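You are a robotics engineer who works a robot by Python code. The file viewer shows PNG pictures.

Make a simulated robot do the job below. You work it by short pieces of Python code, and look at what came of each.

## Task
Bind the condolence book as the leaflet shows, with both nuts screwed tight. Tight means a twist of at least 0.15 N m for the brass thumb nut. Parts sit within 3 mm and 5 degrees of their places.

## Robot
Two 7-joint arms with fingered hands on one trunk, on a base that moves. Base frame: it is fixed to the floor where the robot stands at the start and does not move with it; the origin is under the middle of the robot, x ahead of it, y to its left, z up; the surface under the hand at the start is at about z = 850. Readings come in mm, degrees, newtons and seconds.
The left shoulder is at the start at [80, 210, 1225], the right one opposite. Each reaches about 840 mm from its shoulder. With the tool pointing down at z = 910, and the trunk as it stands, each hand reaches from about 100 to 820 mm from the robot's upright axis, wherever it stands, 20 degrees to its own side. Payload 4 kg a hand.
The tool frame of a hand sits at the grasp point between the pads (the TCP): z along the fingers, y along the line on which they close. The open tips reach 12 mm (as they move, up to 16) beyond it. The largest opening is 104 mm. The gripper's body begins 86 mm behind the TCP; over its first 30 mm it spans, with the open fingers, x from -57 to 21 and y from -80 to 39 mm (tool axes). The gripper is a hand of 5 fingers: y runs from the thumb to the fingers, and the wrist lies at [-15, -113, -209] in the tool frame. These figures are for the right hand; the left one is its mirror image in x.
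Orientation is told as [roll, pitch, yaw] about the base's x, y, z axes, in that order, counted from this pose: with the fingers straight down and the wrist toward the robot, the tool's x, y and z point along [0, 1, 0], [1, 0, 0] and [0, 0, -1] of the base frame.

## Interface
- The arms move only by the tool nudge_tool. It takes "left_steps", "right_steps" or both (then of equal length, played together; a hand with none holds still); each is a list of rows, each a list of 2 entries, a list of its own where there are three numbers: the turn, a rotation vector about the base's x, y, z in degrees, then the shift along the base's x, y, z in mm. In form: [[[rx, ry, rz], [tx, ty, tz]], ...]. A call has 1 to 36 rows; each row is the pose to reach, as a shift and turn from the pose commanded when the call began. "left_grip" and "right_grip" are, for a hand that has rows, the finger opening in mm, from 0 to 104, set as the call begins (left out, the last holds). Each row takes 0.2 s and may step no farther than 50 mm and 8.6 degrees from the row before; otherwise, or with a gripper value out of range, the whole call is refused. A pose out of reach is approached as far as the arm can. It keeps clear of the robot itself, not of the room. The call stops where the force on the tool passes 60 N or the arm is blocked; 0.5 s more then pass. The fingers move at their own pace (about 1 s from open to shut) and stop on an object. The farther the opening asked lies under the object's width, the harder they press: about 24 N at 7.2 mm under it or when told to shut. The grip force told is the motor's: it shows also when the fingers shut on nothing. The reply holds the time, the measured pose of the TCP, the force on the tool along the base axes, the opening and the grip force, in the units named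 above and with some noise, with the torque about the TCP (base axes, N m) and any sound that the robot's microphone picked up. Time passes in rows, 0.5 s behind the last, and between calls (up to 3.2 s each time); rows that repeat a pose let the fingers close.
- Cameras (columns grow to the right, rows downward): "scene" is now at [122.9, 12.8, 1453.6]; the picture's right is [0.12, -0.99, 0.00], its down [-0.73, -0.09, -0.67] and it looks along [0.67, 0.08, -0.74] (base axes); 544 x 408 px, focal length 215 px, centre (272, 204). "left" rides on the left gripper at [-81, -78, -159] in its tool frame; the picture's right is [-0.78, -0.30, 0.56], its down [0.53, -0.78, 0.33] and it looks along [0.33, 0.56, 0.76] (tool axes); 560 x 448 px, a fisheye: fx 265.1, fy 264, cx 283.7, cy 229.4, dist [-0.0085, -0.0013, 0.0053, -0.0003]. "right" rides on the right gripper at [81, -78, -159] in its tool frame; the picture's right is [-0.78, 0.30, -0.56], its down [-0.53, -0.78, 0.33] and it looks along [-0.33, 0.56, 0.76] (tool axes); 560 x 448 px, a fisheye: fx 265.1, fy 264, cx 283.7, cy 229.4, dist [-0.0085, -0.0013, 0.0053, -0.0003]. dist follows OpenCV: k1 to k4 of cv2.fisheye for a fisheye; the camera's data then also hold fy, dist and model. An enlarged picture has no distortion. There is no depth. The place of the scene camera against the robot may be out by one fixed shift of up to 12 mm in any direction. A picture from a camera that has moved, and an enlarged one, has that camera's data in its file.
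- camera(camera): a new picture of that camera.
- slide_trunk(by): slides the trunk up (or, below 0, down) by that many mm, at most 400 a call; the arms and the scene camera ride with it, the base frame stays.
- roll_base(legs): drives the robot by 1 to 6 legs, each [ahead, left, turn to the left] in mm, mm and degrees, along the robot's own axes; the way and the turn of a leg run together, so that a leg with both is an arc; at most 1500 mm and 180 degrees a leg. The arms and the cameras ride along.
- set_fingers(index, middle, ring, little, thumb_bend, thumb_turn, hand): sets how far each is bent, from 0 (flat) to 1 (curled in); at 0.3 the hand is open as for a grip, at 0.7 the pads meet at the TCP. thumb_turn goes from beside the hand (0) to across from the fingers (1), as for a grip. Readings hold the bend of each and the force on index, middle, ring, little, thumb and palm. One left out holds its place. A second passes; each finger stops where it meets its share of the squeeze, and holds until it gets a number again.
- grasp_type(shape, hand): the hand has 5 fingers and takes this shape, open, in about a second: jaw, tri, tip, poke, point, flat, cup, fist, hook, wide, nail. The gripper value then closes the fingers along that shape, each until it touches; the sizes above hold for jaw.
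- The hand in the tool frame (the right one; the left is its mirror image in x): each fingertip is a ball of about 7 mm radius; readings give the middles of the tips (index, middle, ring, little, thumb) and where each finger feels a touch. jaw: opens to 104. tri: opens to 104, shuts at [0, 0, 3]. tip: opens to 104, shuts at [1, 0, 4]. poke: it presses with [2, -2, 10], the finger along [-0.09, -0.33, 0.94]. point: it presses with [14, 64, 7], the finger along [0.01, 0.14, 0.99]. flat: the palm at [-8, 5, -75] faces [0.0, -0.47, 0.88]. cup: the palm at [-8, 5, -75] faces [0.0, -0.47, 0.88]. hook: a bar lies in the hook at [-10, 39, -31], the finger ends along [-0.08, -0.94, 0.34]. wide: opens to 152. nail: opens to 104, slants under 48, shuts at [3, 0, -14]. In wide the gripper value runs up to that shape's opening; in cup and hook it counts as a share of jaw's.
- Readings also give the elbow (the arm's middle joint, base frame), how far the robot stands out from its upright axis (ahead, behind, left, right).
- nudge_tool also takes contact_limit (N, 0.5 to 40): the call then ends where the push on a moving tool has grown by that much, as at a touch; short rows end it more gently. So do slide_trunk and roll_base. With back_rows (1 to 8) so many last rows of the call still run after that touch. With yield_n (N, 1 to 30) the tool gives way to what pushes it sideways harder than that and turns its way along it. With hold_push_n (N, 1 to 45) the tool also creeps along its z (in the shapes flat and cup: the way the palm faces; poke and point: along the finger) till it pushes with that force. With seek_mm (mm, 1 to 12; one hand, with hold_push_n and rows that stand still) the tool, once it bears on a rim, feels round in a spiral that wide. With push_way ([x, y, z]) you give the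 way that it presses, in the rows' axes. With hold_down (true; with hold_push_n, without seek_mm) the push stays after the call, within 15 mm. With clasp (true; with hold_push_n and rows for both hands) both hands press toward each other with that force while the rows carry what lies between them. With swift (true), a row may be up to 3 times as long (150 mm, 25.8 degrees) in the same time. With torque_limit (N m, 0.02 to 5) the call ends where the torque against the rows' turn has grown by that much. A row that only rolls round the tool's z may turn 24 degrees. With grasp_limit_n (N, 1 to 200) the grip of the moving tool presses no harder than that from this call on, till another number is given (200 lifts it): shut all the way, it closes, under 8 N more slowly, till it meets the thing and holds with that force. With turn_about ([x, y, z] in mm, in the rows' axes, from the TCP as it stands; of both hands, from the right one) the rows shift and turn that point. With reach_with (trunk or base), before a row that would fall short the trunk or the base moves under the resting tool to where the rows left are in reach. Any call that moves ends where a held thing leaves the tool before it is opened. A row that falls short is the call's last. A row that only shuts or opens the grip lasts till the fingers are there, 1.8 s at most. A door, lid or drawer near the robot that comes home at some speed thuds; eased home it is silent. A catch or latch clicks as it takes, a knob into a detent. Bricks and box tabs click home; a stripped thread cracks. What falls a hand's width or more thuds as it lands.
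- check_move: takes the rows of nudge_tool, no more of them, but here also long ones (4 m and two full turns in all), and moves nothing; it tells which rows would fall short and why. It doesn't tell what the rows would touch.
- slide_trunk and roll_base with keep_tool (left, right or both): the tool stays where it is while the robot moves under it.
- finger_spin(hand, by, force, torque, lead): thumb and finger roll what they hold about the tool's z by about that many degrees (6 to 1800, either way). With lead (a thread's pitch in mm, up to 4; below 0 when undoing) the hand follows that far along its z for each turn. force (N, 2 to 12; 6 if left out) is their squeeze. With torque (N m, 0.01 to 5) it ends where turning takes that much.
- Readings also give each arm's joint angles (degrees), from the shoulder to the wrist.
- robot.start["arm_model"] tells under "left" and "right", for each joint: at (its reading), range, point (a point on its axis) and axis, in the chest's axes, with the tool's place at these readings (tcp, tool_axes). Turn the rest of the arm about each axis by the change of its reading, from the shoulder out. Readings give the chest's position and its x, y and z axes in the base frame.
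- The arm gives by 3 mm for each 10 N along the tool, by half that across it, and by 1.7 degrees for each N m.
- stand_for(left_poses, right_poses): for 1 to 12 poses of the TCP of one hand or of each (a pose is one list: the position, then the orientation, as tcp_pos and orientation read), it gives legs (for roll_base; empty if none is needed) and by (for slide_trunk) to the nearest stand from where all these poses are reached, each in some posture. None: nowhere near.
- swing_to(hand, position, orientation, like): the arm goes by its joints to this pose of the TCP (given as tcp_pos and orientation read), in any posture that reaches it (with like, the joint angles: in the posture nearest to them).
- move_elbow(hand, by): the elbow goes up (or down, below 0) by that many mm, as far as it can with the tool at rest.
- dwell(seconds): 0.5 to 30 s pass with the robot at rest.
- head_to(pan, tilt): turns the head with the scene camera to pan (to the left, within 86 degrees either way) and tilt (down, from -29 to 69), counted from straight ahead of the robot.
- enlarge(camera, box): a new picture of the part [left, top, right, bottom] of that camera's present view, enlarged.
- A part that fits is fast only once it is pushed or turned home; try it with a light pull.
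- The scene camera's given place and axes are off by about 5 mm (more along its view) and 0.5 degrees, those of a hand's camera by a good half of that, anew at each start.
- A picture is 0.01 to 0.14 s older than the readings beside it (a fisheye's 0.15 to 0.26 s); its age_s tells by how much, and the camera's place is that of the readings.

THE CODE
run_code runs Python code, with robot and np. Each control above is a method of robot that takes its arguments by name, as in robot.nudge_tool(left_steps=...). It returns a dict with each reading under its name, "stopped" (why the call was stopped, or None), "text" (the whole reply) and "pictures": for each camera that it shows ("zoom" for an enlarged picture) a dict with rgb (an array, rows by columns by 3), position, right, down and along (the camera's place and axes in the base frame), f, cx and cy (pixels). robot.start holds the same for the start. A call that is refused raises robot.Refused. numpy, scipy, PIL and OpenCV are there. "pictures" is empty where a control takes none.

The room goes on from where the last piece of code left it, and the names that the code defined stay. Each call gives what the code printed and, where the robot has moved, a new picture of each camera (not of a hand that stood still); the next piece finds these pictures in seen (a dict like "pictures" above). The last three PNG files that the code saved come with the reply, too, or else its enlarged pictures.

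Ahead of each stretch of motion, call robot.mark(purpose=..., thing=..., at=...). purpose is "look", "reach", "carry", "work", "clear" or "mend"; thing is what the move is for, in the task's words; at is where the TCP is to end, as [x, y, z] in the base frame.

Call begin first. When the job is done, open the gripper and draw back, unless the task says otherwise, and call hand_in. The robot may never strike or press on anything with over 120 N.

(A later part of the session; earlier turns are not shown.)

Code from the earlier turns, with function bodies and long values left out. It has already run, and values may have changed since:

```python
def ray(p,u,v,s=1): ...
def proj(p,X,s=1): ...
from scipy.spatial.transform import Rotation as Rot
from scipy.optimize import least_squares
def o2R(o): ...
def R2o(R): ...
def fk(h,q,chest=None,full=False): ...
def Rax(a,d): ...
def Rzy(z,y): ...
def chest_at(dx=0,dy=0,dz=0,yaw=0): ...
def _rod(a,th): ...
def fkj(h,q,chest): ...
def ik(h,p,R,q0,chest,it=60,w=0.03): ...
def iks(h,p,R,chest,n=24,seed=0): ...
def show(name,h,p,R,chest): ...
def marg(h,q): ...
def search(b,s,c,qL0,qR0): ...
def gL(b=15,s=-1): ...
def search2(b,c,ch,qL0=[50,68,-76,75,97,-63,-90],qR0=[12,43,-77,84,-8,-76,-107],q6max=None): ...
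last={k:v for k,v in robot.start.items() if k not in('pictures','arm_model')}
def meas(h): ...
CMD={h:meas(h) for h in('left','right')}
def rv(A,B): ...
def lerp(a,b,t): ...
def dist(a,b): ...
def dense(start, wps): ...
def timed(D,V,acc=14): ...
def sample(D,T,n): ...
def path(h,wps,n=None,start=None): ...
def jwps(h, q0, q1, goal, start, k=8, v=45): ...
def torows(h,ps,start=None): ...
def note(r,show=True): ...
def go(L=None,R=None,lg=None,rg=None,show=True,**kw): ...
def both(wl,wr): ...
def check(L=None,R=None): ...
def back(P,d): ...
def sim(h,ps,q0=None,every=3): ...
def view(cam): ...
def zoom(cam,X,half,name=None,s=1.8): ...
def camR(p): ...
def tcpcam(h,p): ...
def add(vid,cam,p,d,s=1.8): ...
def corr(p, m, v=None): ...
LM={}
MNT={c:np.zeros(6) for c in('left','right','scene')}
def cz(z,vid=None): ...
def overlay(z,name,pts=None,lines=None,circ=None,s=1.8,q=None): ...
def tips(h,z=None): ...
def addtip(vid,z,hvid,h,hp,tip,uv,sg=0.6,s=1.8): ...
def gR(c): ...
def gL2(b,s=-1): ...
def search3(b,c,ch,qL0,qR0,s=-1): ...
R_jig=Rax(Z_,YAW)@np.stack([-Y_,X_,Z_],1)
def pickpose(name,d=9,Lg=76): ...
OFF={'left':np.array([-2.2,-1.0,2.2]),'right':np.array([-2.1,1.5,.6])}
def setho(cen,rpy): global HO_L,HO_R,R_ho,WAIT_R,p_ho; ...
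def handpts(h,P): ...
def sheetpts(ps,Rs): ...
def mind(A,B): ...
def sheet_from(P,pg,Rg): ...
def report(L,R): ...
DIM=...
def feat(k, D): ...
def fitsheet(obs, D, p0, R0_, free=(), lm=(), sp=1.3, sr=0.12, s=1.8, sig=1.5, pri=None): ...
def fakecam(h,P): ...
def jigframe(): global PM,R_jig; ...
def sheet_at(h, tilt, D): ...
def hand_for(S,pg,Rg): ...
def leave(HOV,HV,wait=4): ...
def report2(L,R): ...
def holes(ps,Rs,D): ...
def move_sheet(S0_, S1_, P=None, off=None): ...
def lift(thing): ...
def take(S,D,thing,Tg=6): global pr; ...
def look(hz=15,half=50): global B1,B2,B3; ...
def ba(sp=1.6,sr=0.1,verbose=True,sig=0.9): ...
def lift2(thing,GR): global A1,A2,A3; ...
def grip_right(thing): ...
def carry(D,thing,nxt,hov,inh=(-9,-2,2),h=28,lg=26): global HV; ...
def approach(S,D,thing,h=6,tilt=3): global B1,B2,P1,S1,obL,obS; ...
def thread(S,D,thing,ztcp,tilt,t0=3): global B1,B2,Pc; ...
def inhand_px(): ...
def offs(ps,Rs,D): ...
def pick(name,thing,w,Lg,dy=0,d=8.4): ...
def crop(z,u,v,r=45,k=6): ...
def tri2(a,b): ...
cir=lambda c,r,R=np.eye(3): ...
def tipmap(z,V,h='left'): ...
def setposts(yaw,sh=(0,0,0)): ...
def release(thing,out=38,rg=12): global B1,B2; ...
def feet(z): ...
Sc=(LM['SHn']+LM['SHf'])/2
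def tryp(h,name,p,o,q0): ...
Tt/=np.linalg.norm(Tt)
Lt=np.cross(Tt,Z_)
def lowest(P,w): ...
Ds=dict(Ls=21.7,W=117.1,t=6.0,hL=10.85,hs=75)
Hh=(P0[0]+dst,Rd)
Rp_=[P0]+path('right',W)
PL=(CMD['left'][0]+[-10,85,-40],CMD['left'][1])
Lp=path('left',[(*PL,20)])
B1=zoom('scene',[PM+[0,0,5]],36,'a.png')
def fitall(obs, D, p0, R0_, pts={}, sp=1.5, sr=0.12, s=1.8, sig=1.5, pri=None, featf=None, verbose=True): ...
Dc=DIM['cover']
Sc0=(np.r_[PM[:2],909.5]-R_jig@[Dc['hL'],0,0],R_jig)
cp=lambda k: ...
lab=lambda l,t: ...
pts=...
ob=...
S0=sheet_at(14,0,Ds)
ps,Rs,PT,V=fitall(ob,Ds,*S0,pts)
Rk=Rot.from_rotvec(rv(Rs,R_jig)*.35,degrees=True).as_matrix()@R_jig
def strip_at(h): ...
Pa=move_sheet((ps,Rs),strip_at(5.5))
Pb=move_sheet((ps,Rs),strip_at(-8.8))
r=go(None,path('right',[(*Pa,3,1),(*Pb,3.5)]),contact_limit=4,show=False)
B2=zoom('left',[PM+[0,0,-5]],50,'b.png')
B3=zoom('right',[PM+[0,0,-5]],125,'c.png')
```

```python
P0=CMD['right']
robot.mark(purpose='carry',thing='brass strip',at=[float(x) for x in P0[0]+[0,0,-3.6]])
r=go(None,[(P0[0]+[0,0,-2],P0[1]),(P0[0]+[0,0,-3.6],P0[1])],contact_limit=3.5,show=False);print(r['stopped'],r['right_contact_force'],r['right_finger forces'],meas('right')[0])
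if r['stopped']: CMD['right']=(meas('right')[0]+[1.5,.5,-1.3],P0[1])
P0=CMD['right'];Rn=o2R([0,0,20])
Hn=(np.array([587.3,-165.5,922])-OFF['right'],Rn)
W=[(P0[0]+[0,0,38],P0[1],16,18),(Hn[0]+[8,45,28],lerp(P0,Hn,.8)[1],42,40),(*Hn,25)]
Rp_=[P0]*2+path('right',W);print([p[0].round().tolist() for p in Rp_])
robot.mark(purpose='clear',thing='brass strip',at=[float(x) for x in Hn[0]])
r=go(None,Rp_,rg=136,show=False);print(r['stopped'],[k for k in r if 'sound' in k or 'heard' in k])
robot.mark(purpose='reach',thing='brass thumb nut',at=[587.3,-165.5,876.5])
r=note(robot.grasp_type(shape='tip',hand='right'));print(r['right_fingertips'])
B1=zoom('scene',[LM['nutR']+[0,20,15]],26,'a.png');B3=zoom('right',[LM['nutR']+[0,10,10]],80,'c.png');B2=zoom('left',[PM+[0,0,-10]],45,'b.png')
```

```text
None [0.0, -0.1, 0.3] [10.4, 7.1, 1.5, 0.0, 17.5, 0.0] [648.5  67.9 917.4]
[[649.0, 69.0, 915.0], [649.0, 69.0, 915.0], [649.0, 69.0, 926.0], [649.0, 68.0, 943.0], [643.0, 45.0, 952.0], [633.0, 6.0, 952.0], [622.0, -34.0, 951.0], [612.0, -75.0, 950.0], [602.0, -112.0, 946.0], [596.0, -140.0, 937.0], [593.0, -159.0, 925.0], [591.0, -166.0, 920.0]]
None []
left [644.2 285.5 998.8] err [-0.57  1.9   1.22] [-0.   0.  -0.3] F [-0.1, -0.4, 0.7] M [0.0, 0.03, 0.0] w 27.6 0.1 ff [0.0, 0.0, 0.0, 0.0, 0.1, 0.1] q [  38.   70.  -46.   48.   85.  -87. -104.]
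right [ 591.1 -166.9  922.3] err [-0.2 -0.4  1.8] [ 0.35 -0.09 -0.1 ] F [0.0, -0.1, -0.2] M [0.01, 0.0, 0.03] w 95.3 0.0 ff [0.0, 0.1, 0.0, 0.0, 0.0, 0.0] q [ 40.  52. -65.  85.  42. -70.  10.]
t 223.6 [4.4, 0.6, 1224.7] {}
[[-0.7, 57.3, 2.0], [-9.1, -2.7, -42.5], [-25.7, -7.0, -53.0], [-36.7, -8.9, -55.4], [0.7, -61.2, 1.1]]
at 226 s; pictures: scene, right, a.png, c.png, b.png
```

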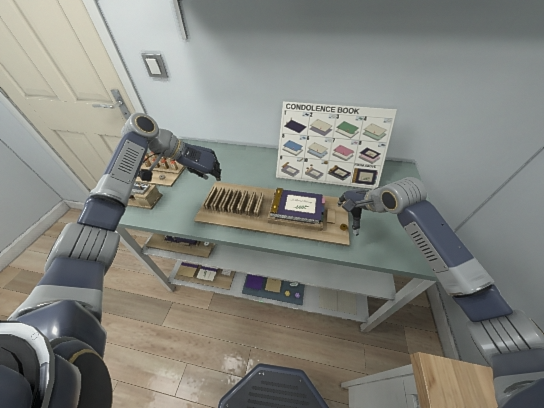

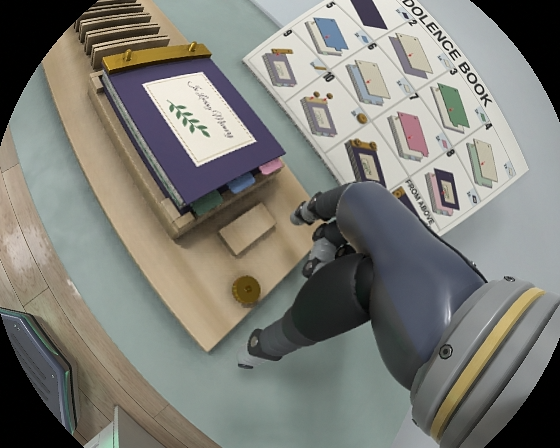

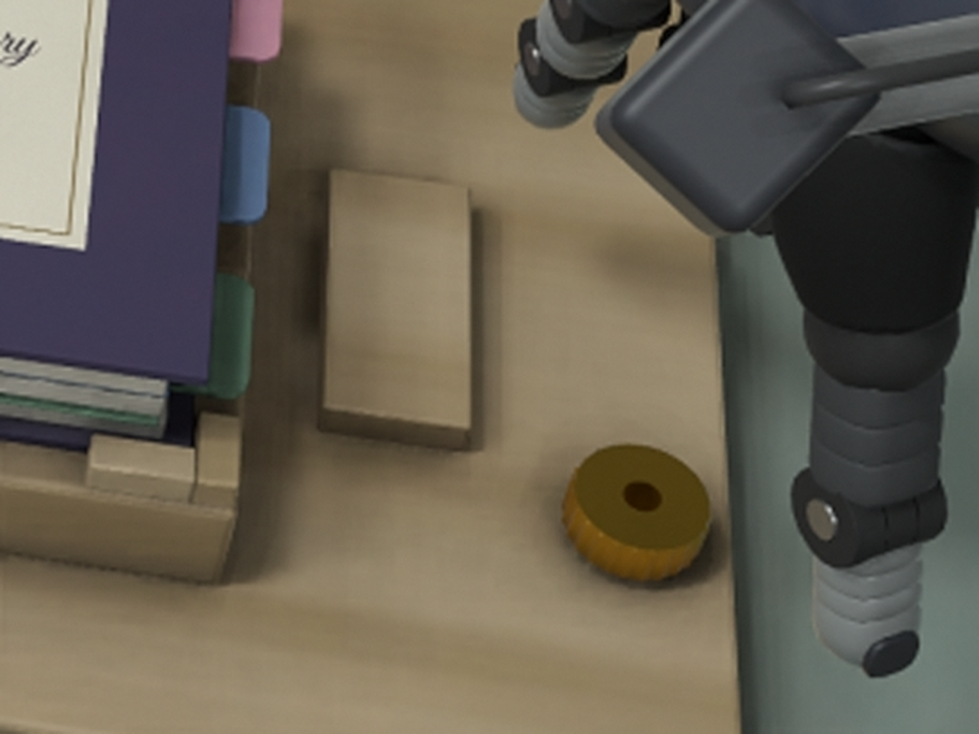

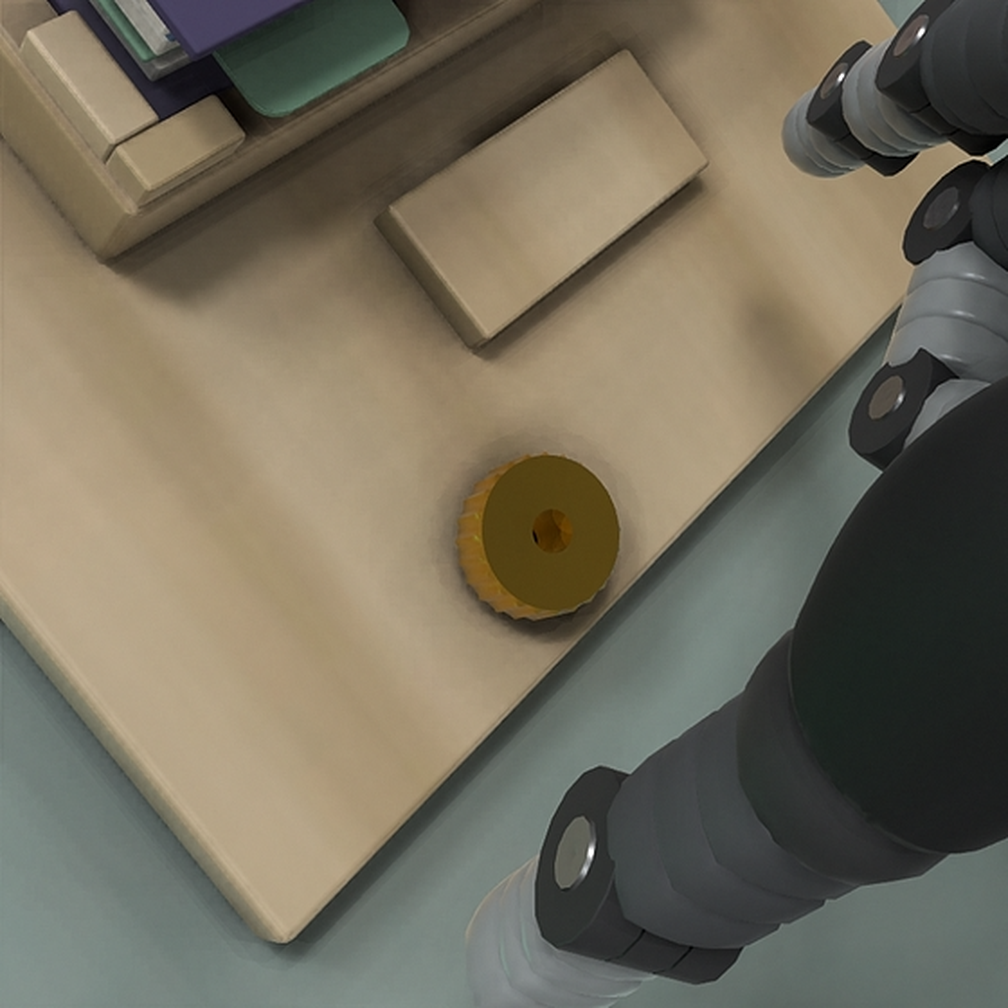

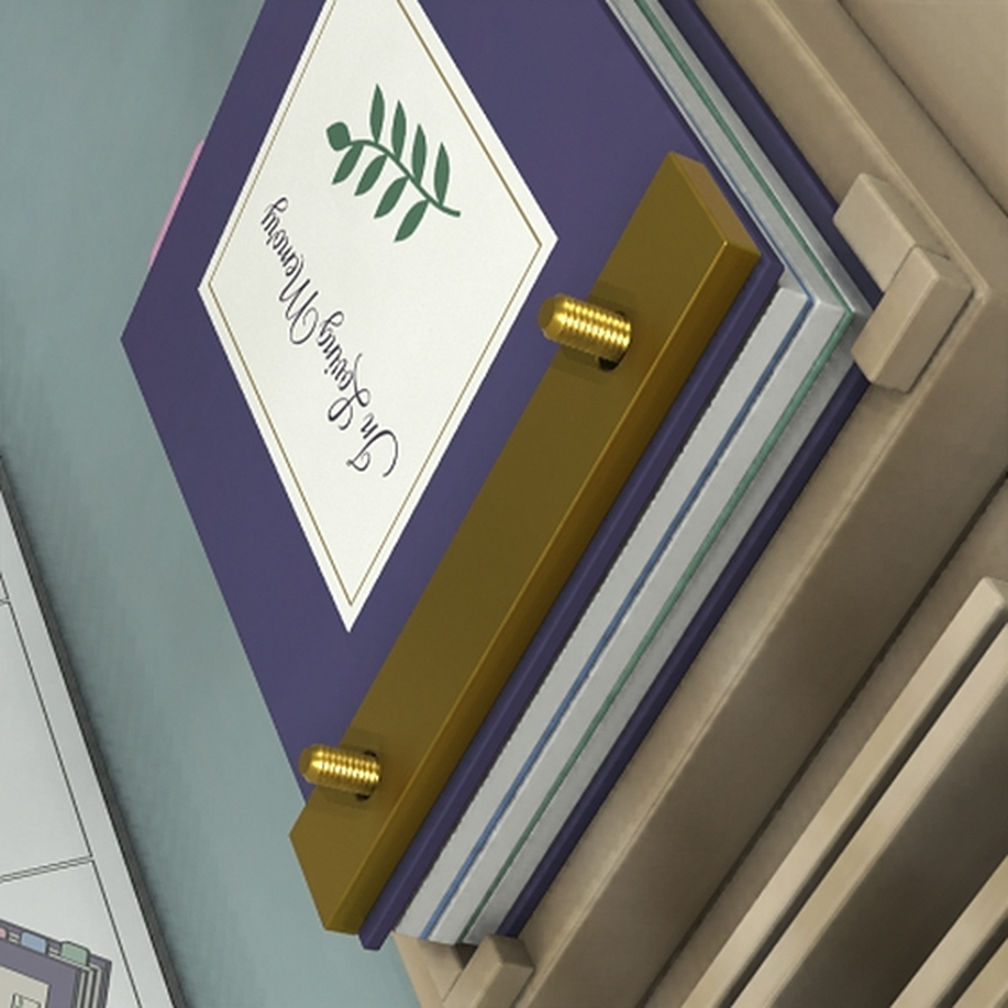

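```python
def nfeat(k,D): return np.array([0,0,{'top':0,'bot':-D['t']}[k]])
Dn=dict(r=12,t=10)
bc=lambda l,t:(np.r_[Sc[:2]+[1,-2],872.5]+Lt*l+Tt*t,[8,8,1.5])
pts2={'b1':bc(-13,30),'b2':bc(13,30),'b3':bc(13,-30),'b4':bc(-13,-30),'Cfb':(PT['Cfb'],[1,1,.5])}
on=[(B1,{'top':(643,496),'b1':(331,170),'b2':(468,189),'b3':(468,430),'b4':(323,411),'Cfb':(207,377)}),(B3,{'top':(552,530),'b1':(625,49),'b2':(708,161),'b3':(486,337),'b4':(389,207),'Cfb':(203,52)})]
pn,Rn_,PT2,V=fitall(on,Dn,LM['nutR'],np.eye(3),pts2,featf=nfeat,pri=np.array([9,9,9,1,1,1]));print(pn,PT2)
def tcpmap(z,v):
    h=z['cam'];q=corr(z,MNT[h],v);return tcpcam(h,q) if False else q
q=corr(B3,MNT['right'],V[1]);qs=corr(B1,MNT['scene'],V[0])
T,_=tipmap(B3,{'right':V[1]},'right');print(T[[0,4]],(T[0]+T[4])/2)
ls=[cir(pn,12),cir(pn-[0,0,10],12),cir(pn,3)]
overlay(B3,'o.png',lines=ls,circ=[(T[0],7),(T[4],7)],q=q);overlay(B1,'o1.png',lines=ls,circ=[(T[0],7),(T[4],7)],q=qs)
```

```text
rms 0.43 [] sd [1.3  1.   1.68 1.   1.   1.  ]
   scene [ 0.3  -0.72 -0.33 -0.02 -0.01 -0.01]
   right [-1.22  2.12  2.59  0.02  0.01  0.  ]
[ 586.19 -165.56  878.81] {'b1': array([ 662.89, -116.17,  872.54]), 'b2': array([ 661.2 , -141.87,  872.48]), 'b3': array([ 602.48, -137.73,  872.52]), 'b4': array([ 604.93, -112.11,  871.46]), 'Cfb': array([577.43, -84.23, 911.6 ])}
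[[ 642.92 -146.68  920.95]
 [ 531.03 -185.74  921.1 ]] [ 586.97 -166.21  921.03]
at 226 s; pictures: o.png, o1.png
```

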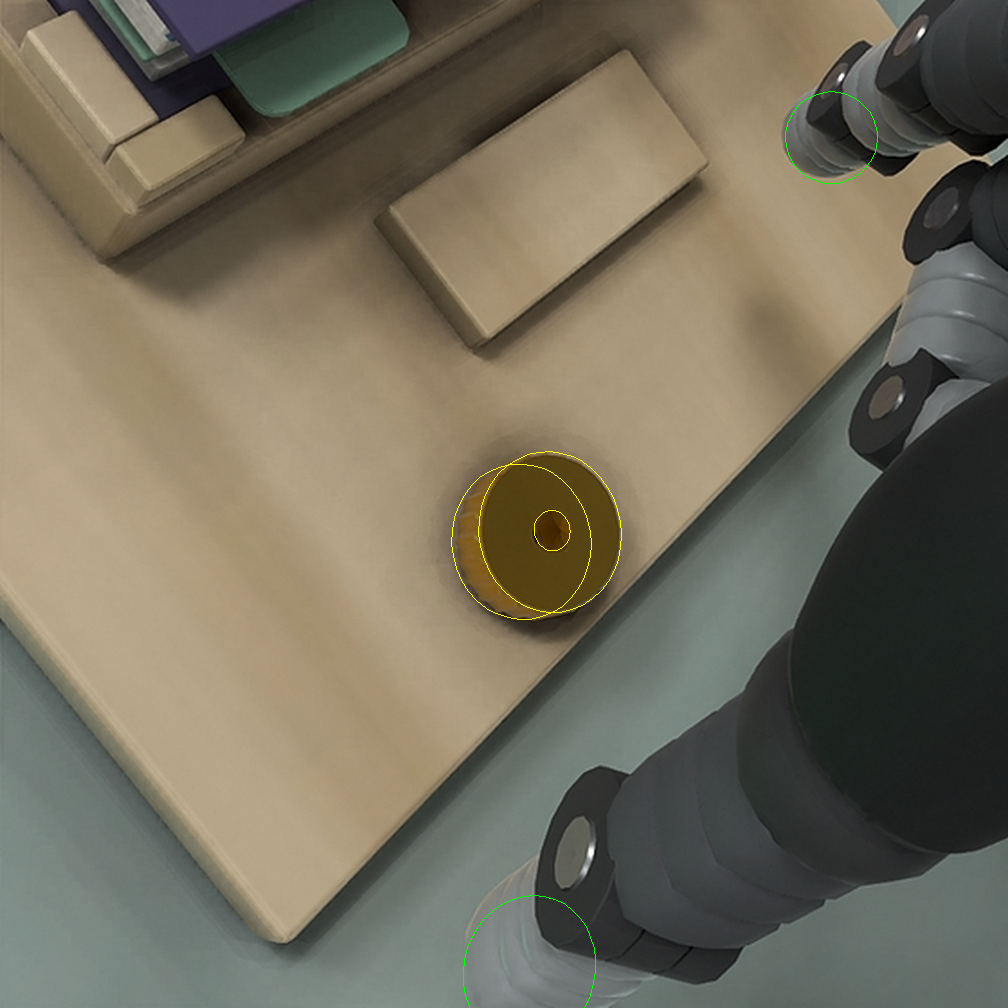

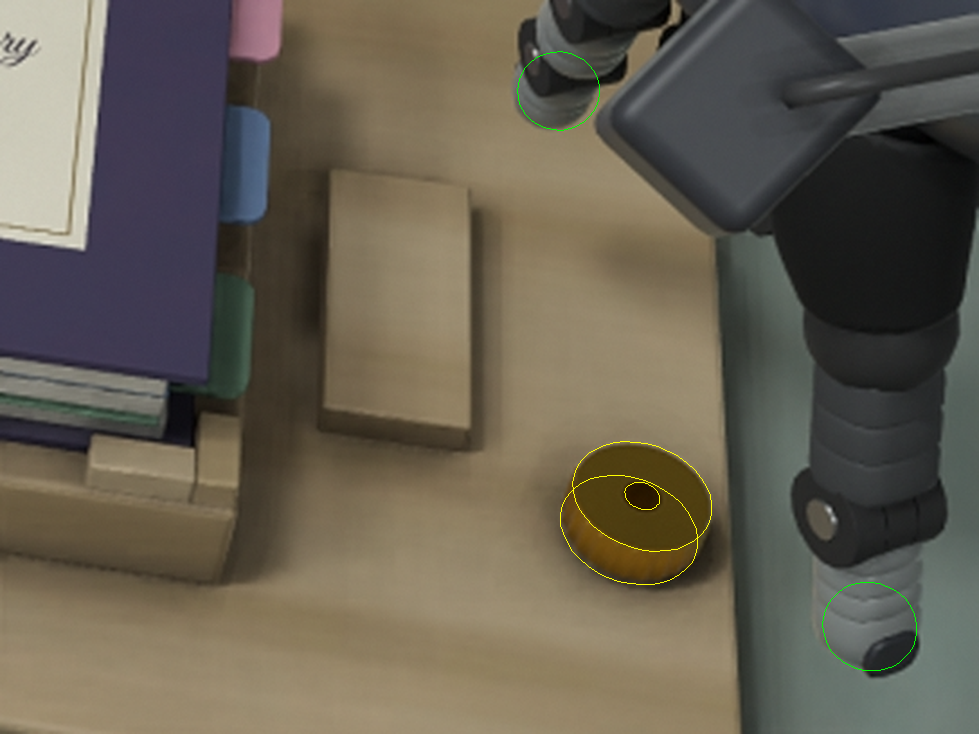

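```python
def tcpof(z,v):
    T,q=tipmap(z,{z['cam']:v},z['cam']);R=tcpcam(z['cam'],z)[1];ft=np.array(last[z['cam']+'_fingertips'])
    return (T-ft@R.T).mean(0),R
tc,Rt=tcpof(B3,V[1]);print(tc)
gn=np.array([587.0,-166.0,877.9]);Pg=(CMD['right'][0]+gn-tc,Rn);print(Pg[0])
onprev=on
Rp_=path('right',[(Pg[0]+[0,0,14],Rn,10,3),(*Pg,6)]);r=go(None,Rp_+[Rp_[-1]],rg=38,show=False);print(len(Rp_),r['stopped'],r['right_contact_force'],r['right_finger forces'],r['right_width'],r['right_fingertips'],meas('right')[0])
B1=zoom('scene',[LM['nutR']+[0,20,15]],26,'a.png');B3=zoom('right',[LM['nutR']+[5,12,0]],90,'c.png');B2=zoom('left',[LM['nutR']+[0,0,10]],25,'b.png')
```

```text
[ 588.8  -165.57  922.58]
[ 589.5  -166.93  875.82]
6 None [0.2, -0.1, 0.7] [0.2, 0.0, 0.0, 0.0, 0.1, 0.0] 36.8 [[0.5, 22.9, 4.1], [-8.8, -3.3, -47.8], [-24.9, -7.0, -56.4], [-35.0, -8.2, -62.4], [-0.4, -26.2, 1.5]] [ 587.6 -166.7  876.4]
at 230 s; pictures: scene, right, a.png, c.png, b.png
```

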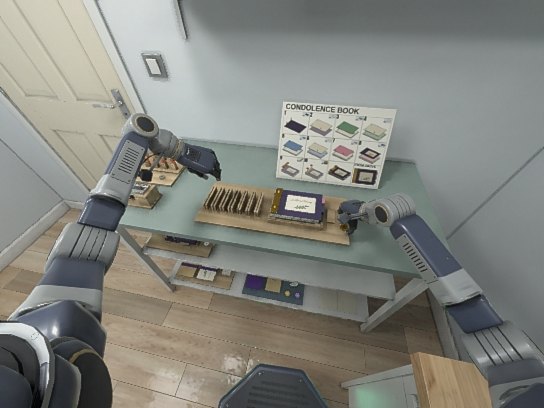

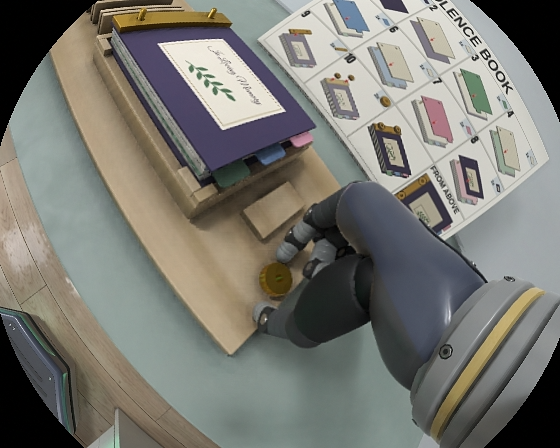

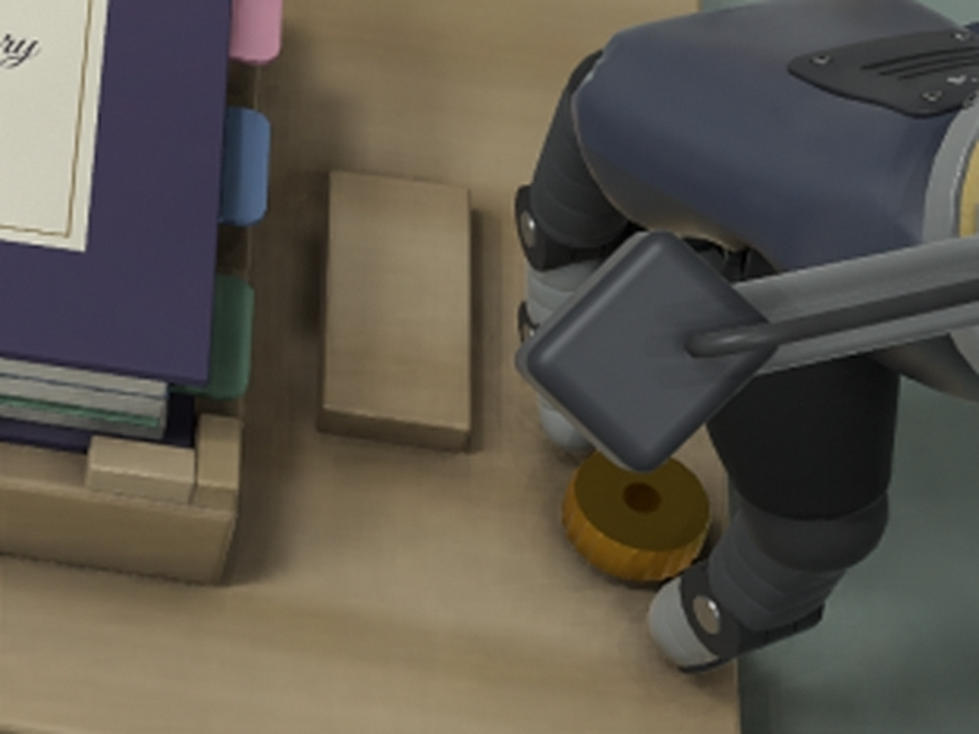

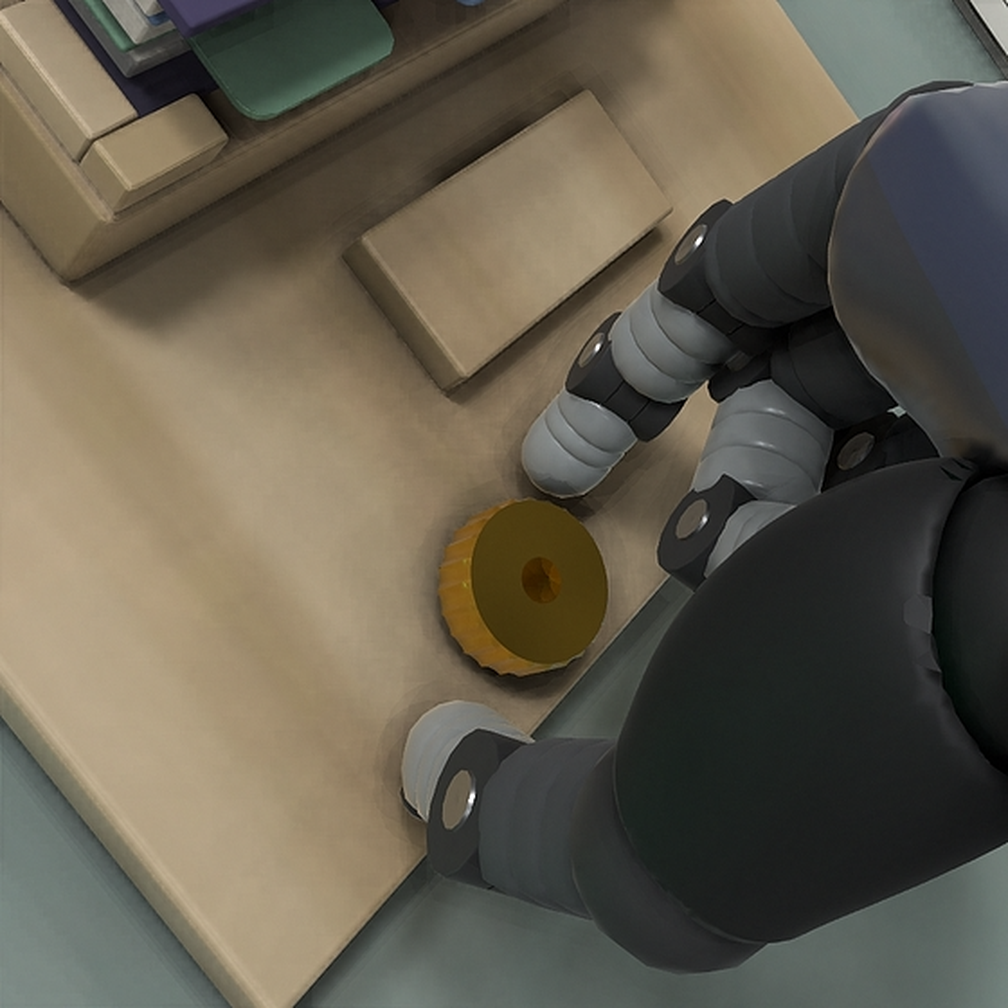

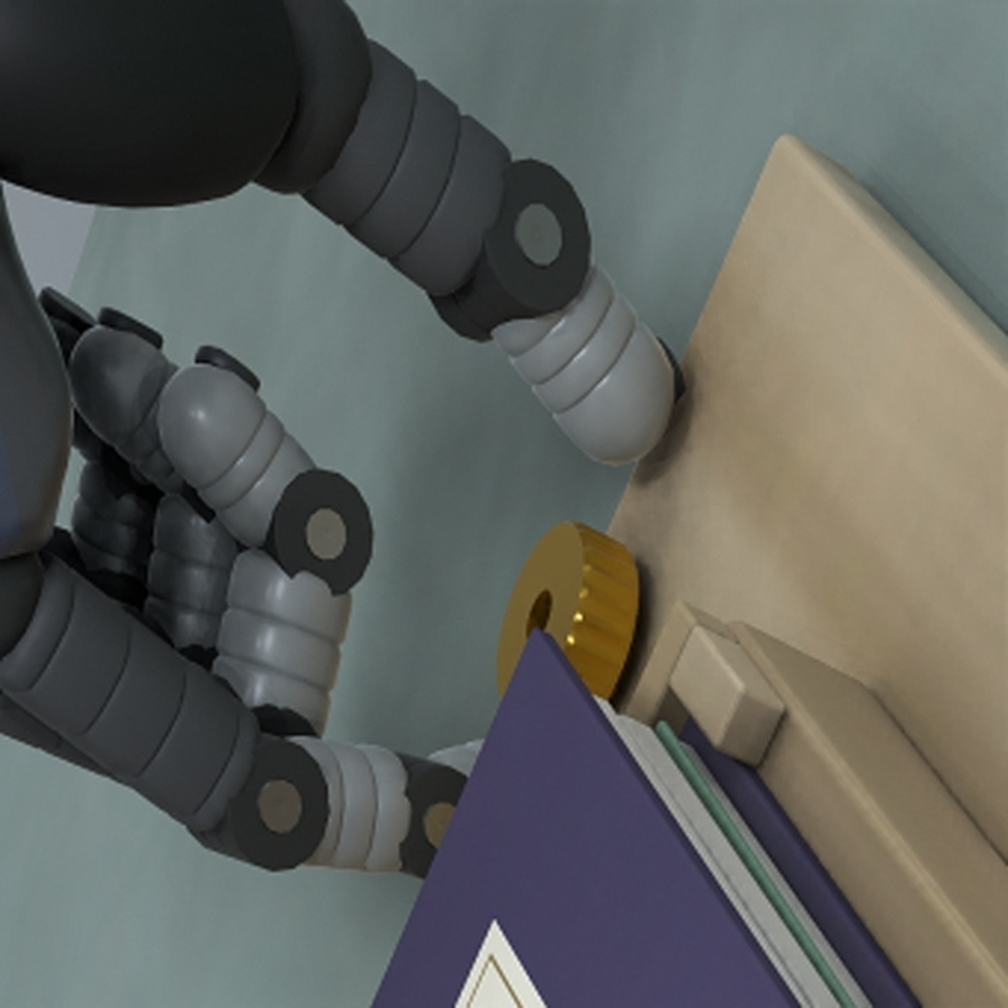

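```python
def nut_in_tool(zr,uvr,zl,uvl,uvthumb,tipi=4):
    q=cz(zr);pt,Rt=tcpcam('right',q);ft=np.array(last['right_fingertips']);
    pt,Rt=tcpcam('right',zr);T=tips('right',zr);o,dn=ray(q,*uvr,1.8);ql=cz(zl)
    off=np.array(uvthumb)-proj(ql,[T[tipi]],1.8)[0];best=None
    for t in np.arange(150,240,.1):
        X=o+dn*t;e=np.linalg.norm(proj(ql,[X],1.8)[0]+off-uvl)
        if best is None or e<best[0]:best=(e,X)
    tcp=(T-ft@Rt.T).mean(0)
    print('left offset px',off,'miss px',best[0],'nut top in tool',(best[1]-tcp)@Rt,'map',best[1]);return best[1],q,off
X,q,off=nut_in_tool(B3,(541,580),B2,(540,612),(617,408))
T=tips('right',B3)
overlay(B3,'o.png',lines=[cir(X,12),cir(X-[0,0,8],12),cir(X,3)],circ=[(T[0],7),(T[4],7)],q=q)
ql=dict(cz(B2));ql['cx']+=off[0]/1.8;ql['cy']+=off[1]/1.8
overlay(B2,'o1.png',lines=[cir(X,12),cir(X-[0,0,8],12),cir(X,3)],circ=[(T[0],7),(T[4],7),(T[1],7)],q=ql)
```

```text
left offset px [-5.55  3.51] miss px 9.663357111075207 nut top in tool [-0.36 -0.48 -0.76] map [ 586.49 -167.62  876.14]
at 230 s; pictures: o.png, o1.png
```

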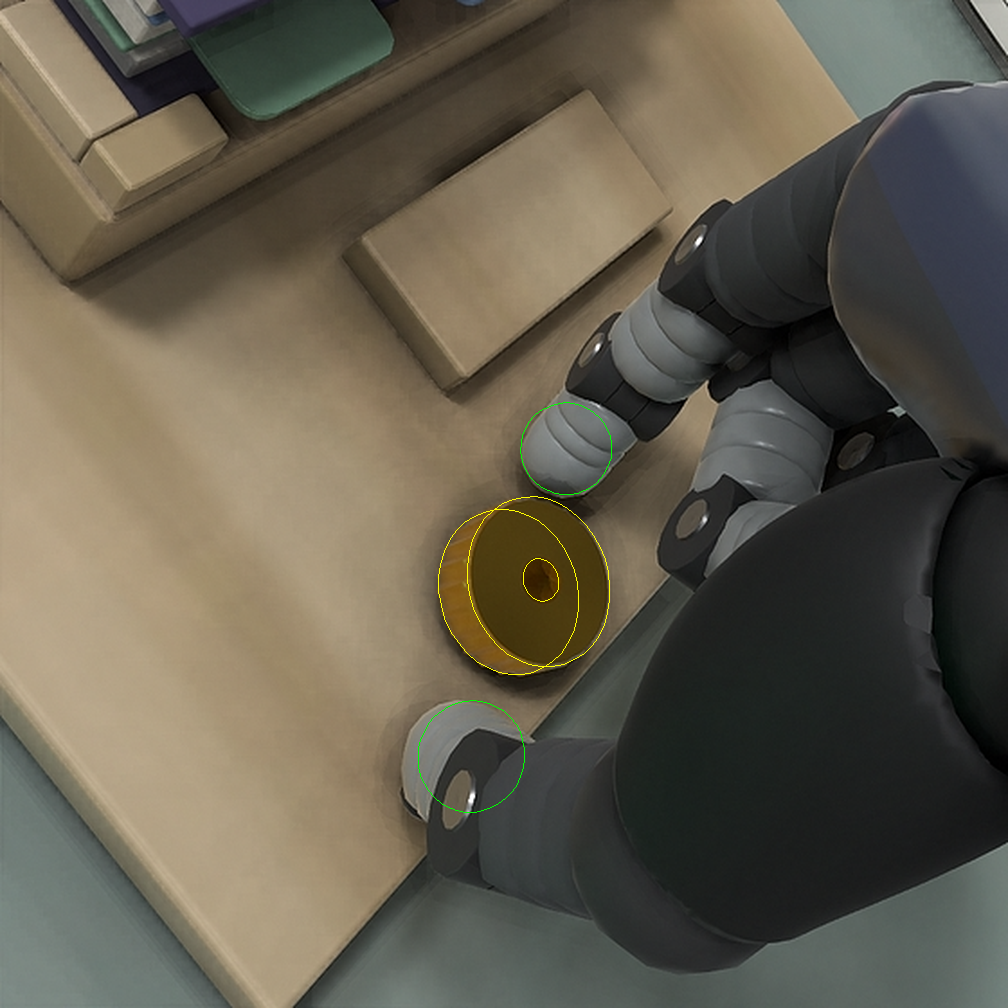

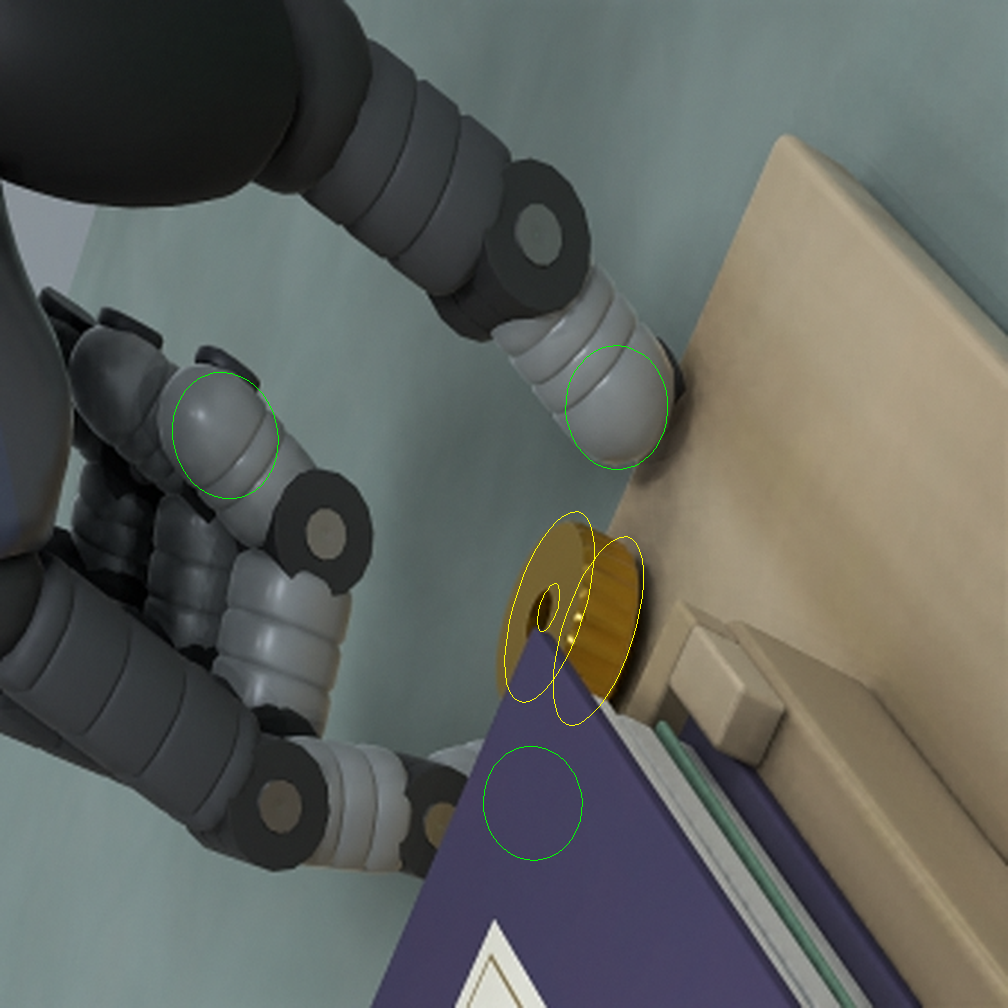

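```python
r=go(None,[CMD['right']],rg=12,grasp_limit_n=10,show=False);print(r['stopped'],r['right_contact_force'],r['right_finger forces'],r['right_width'],r['right_grip_force'],r['right_fingertips'],r.get('right_touch'))
B3=zoom('right',[LM['nutR']],50,'c.png');B2=zoom('left',[LM['nutR']+[0,0,10]],25,'b.png')
```

```text
None [-0.3, -0.2, -0.9] [8.1, 0.0, 0.0, 0.0, 8.2, 0.0] 20.2 4.9 [[0.3, 15.2, 4.4], [-9.0, -4.0, -53.3], [-24.8, -7.4, -61.1], [-35.7, -7.2, -67.6], [-0.2, -19.0, 3.0]] [[1.1, 10.4, 4.4], None, None, None, [-1.0, -14.3, 2.5]]
at 231 s; pictures: scene, right, c.png, b.png
```

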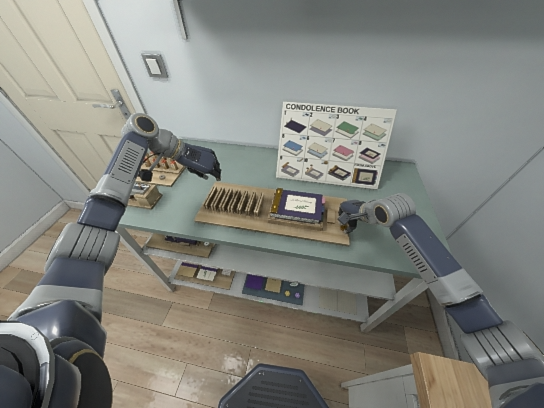

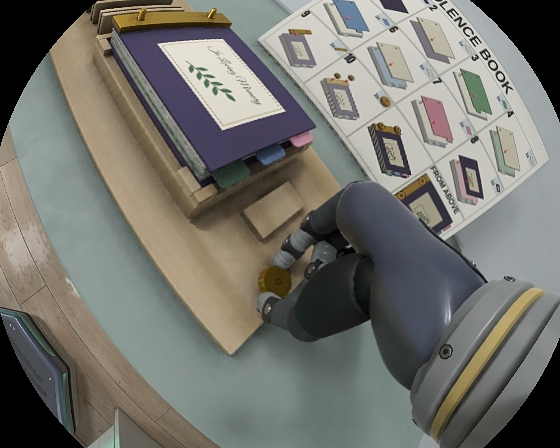

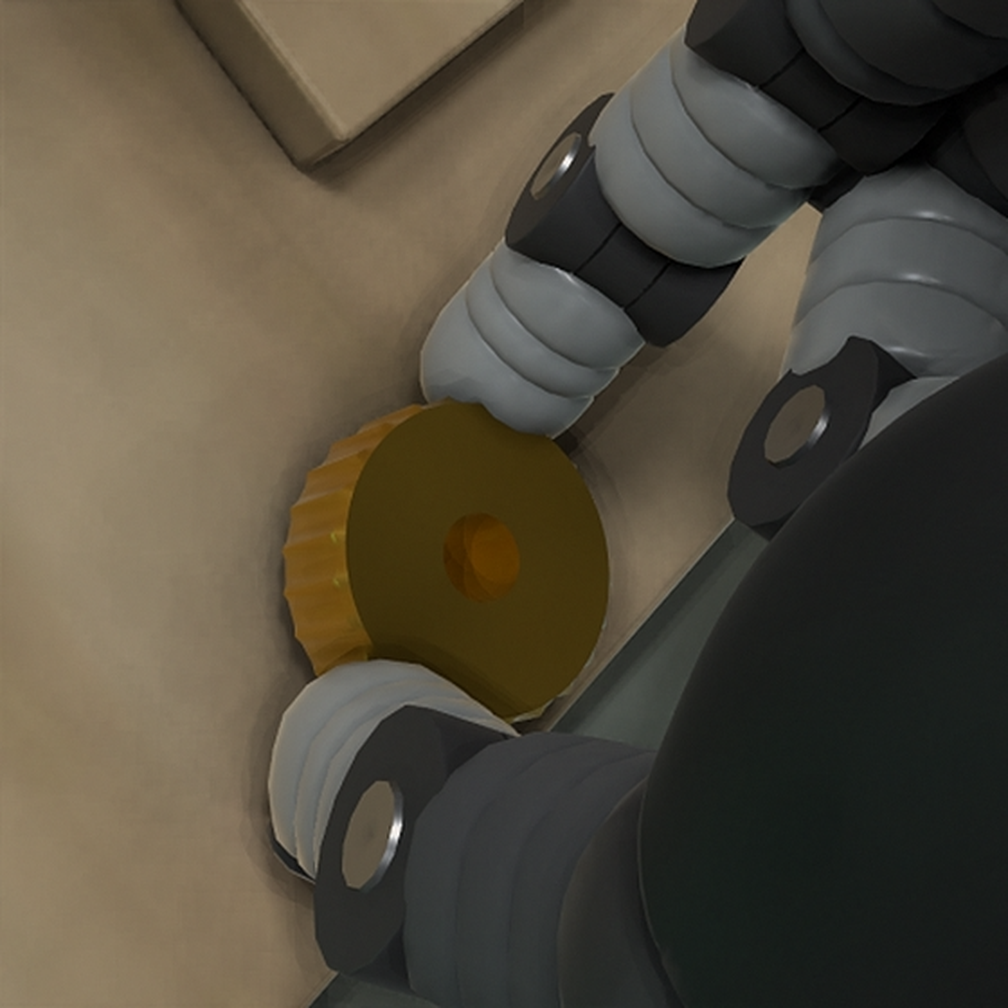

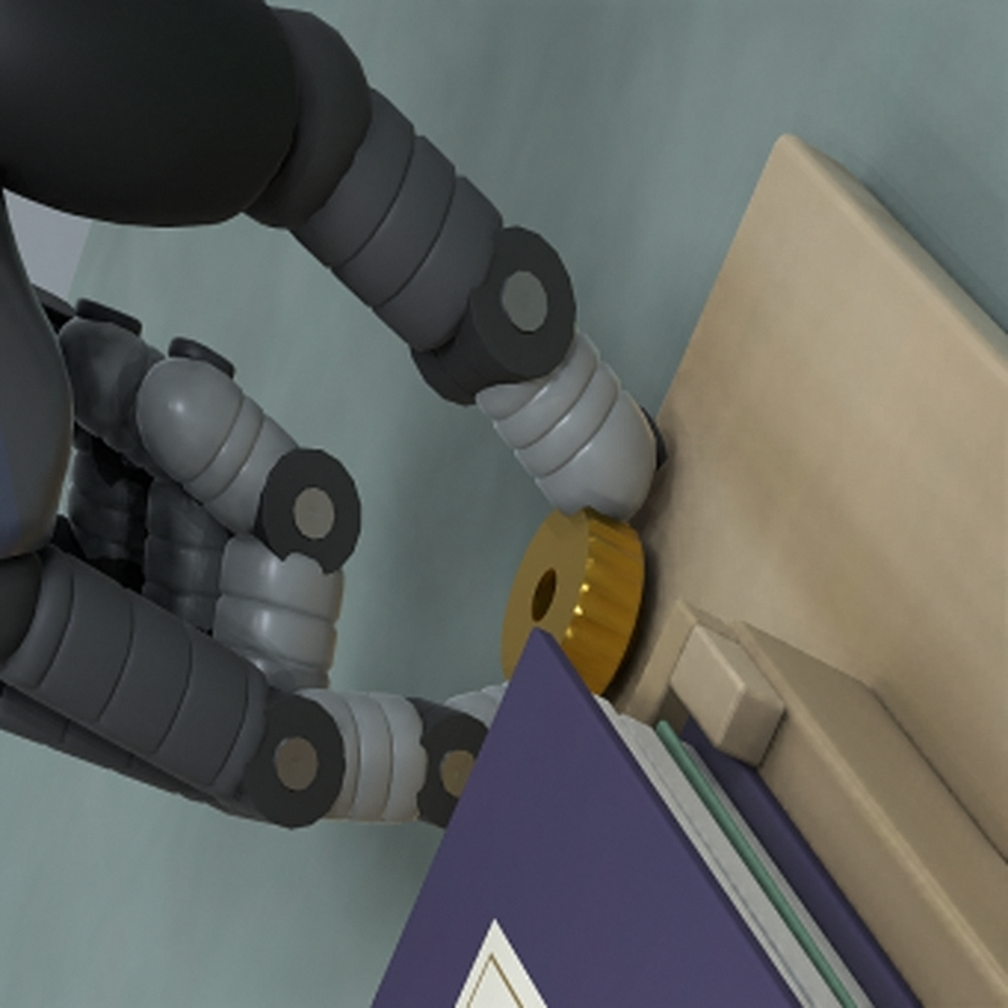

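```python
P0=CMD['right'];nt=np.array([586.0,-166.3,877.3])   # nut top in the map, as gripped
Hh=(P0[0]+LM['PN']+[0,0,21]-nt,Rn);print(Hh[0])
W=[(P0[0]+[0,0,10],Rn,7,3),(P0[0]+[0,4,76],Rn,24,32),(Hh[0]+[0,-14,9],Rn,40,30),(*Hh,14)]
Rp_=path('right',W);print([p[0].round().tolist() for p in Rp_])
robot.mark(purpose='carry',thing='brass thumb nut',at=[float(x) for x in Hh[0]])
r=go(None,Rp_+[Rp_[-1]]*2);print(r['right_fingertips'],r['right_finger forces'])
B1=zoom('scene',[LM['PN']+[0,-10,5]],26,'a.png');B2=zoom('left',[LM['PN']+[12,0,5]],36,'b.png');B3=zoom('right',[LM['PN']+[15,-10,5]],80,'c.png')
```

```text
[613.14  68.99 947.66]
[[589.0, -167.0, 881.0], [589.0, -167.0, 892.0], [589.0, -165.0, 913.0], [590.0, -161.0, 936.0], [592.0, -136.0, 952.0], [596.0, -99.0, 953.0], [601.0, -61.0, 954.0], [605.0, -24.0, 955.0], [609.0, 13.0, 956.0], [612.0, 44.0, 956.0], [613.0, 62.0, 952.0], [613.0, 69.0, 948.0]]
left [644.2 286.  998.7] err [-0.57  2.4   1.12] [ 0.1  -0.01 -0.3 ] F [-1.2, 0.1, 0.0] M [0.01, 0.02, -0.02] w 27.6 0.1 ff [0.1, 0.0, 0.1, 0.0, 0.1, 0.0] q [  38.   70.  -46.   48.   85.  -87. -104.]
right [611.6  69.6 950. ] err [-1.54  0.61  2.34] [ 0.26 -0.12 -0.1 ] F [0.4, -0.7, -0.5] M [0.01, 0.0, -0.01] w 19.6 6.6 ff [5.5, 0.0, 0.0, 0.0, 5.5, 0.0] q [  1.  65. -62.  64.  34. -70.  36.]
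t 234.5 [5.2, 0.1, 1224.6] {'left_mean force': [-0.11, 0.23, 0.34], 'right_mean force': [0.03, 0.07, -0.72], 'right_touch': [[1.3, 10.6, 4.0], None, None, None, [-0.2, -13.3, 3.1]], "right joints allow a turn about the tool's z of": [80.0, -80.0]}
[[0.0, 16.1, 3.5], [-7.5, -2.1, -58.6], [-24.8, -4.9, -66.0], [-36.7, -6.4, -69.6], [0.1, -18.9, 2.2]] [5.5, 0.0, 0.0, 0.0, 5.5, 0.0]
at 235 s; pictures: scene, right, a.png, b.png, c.png
```

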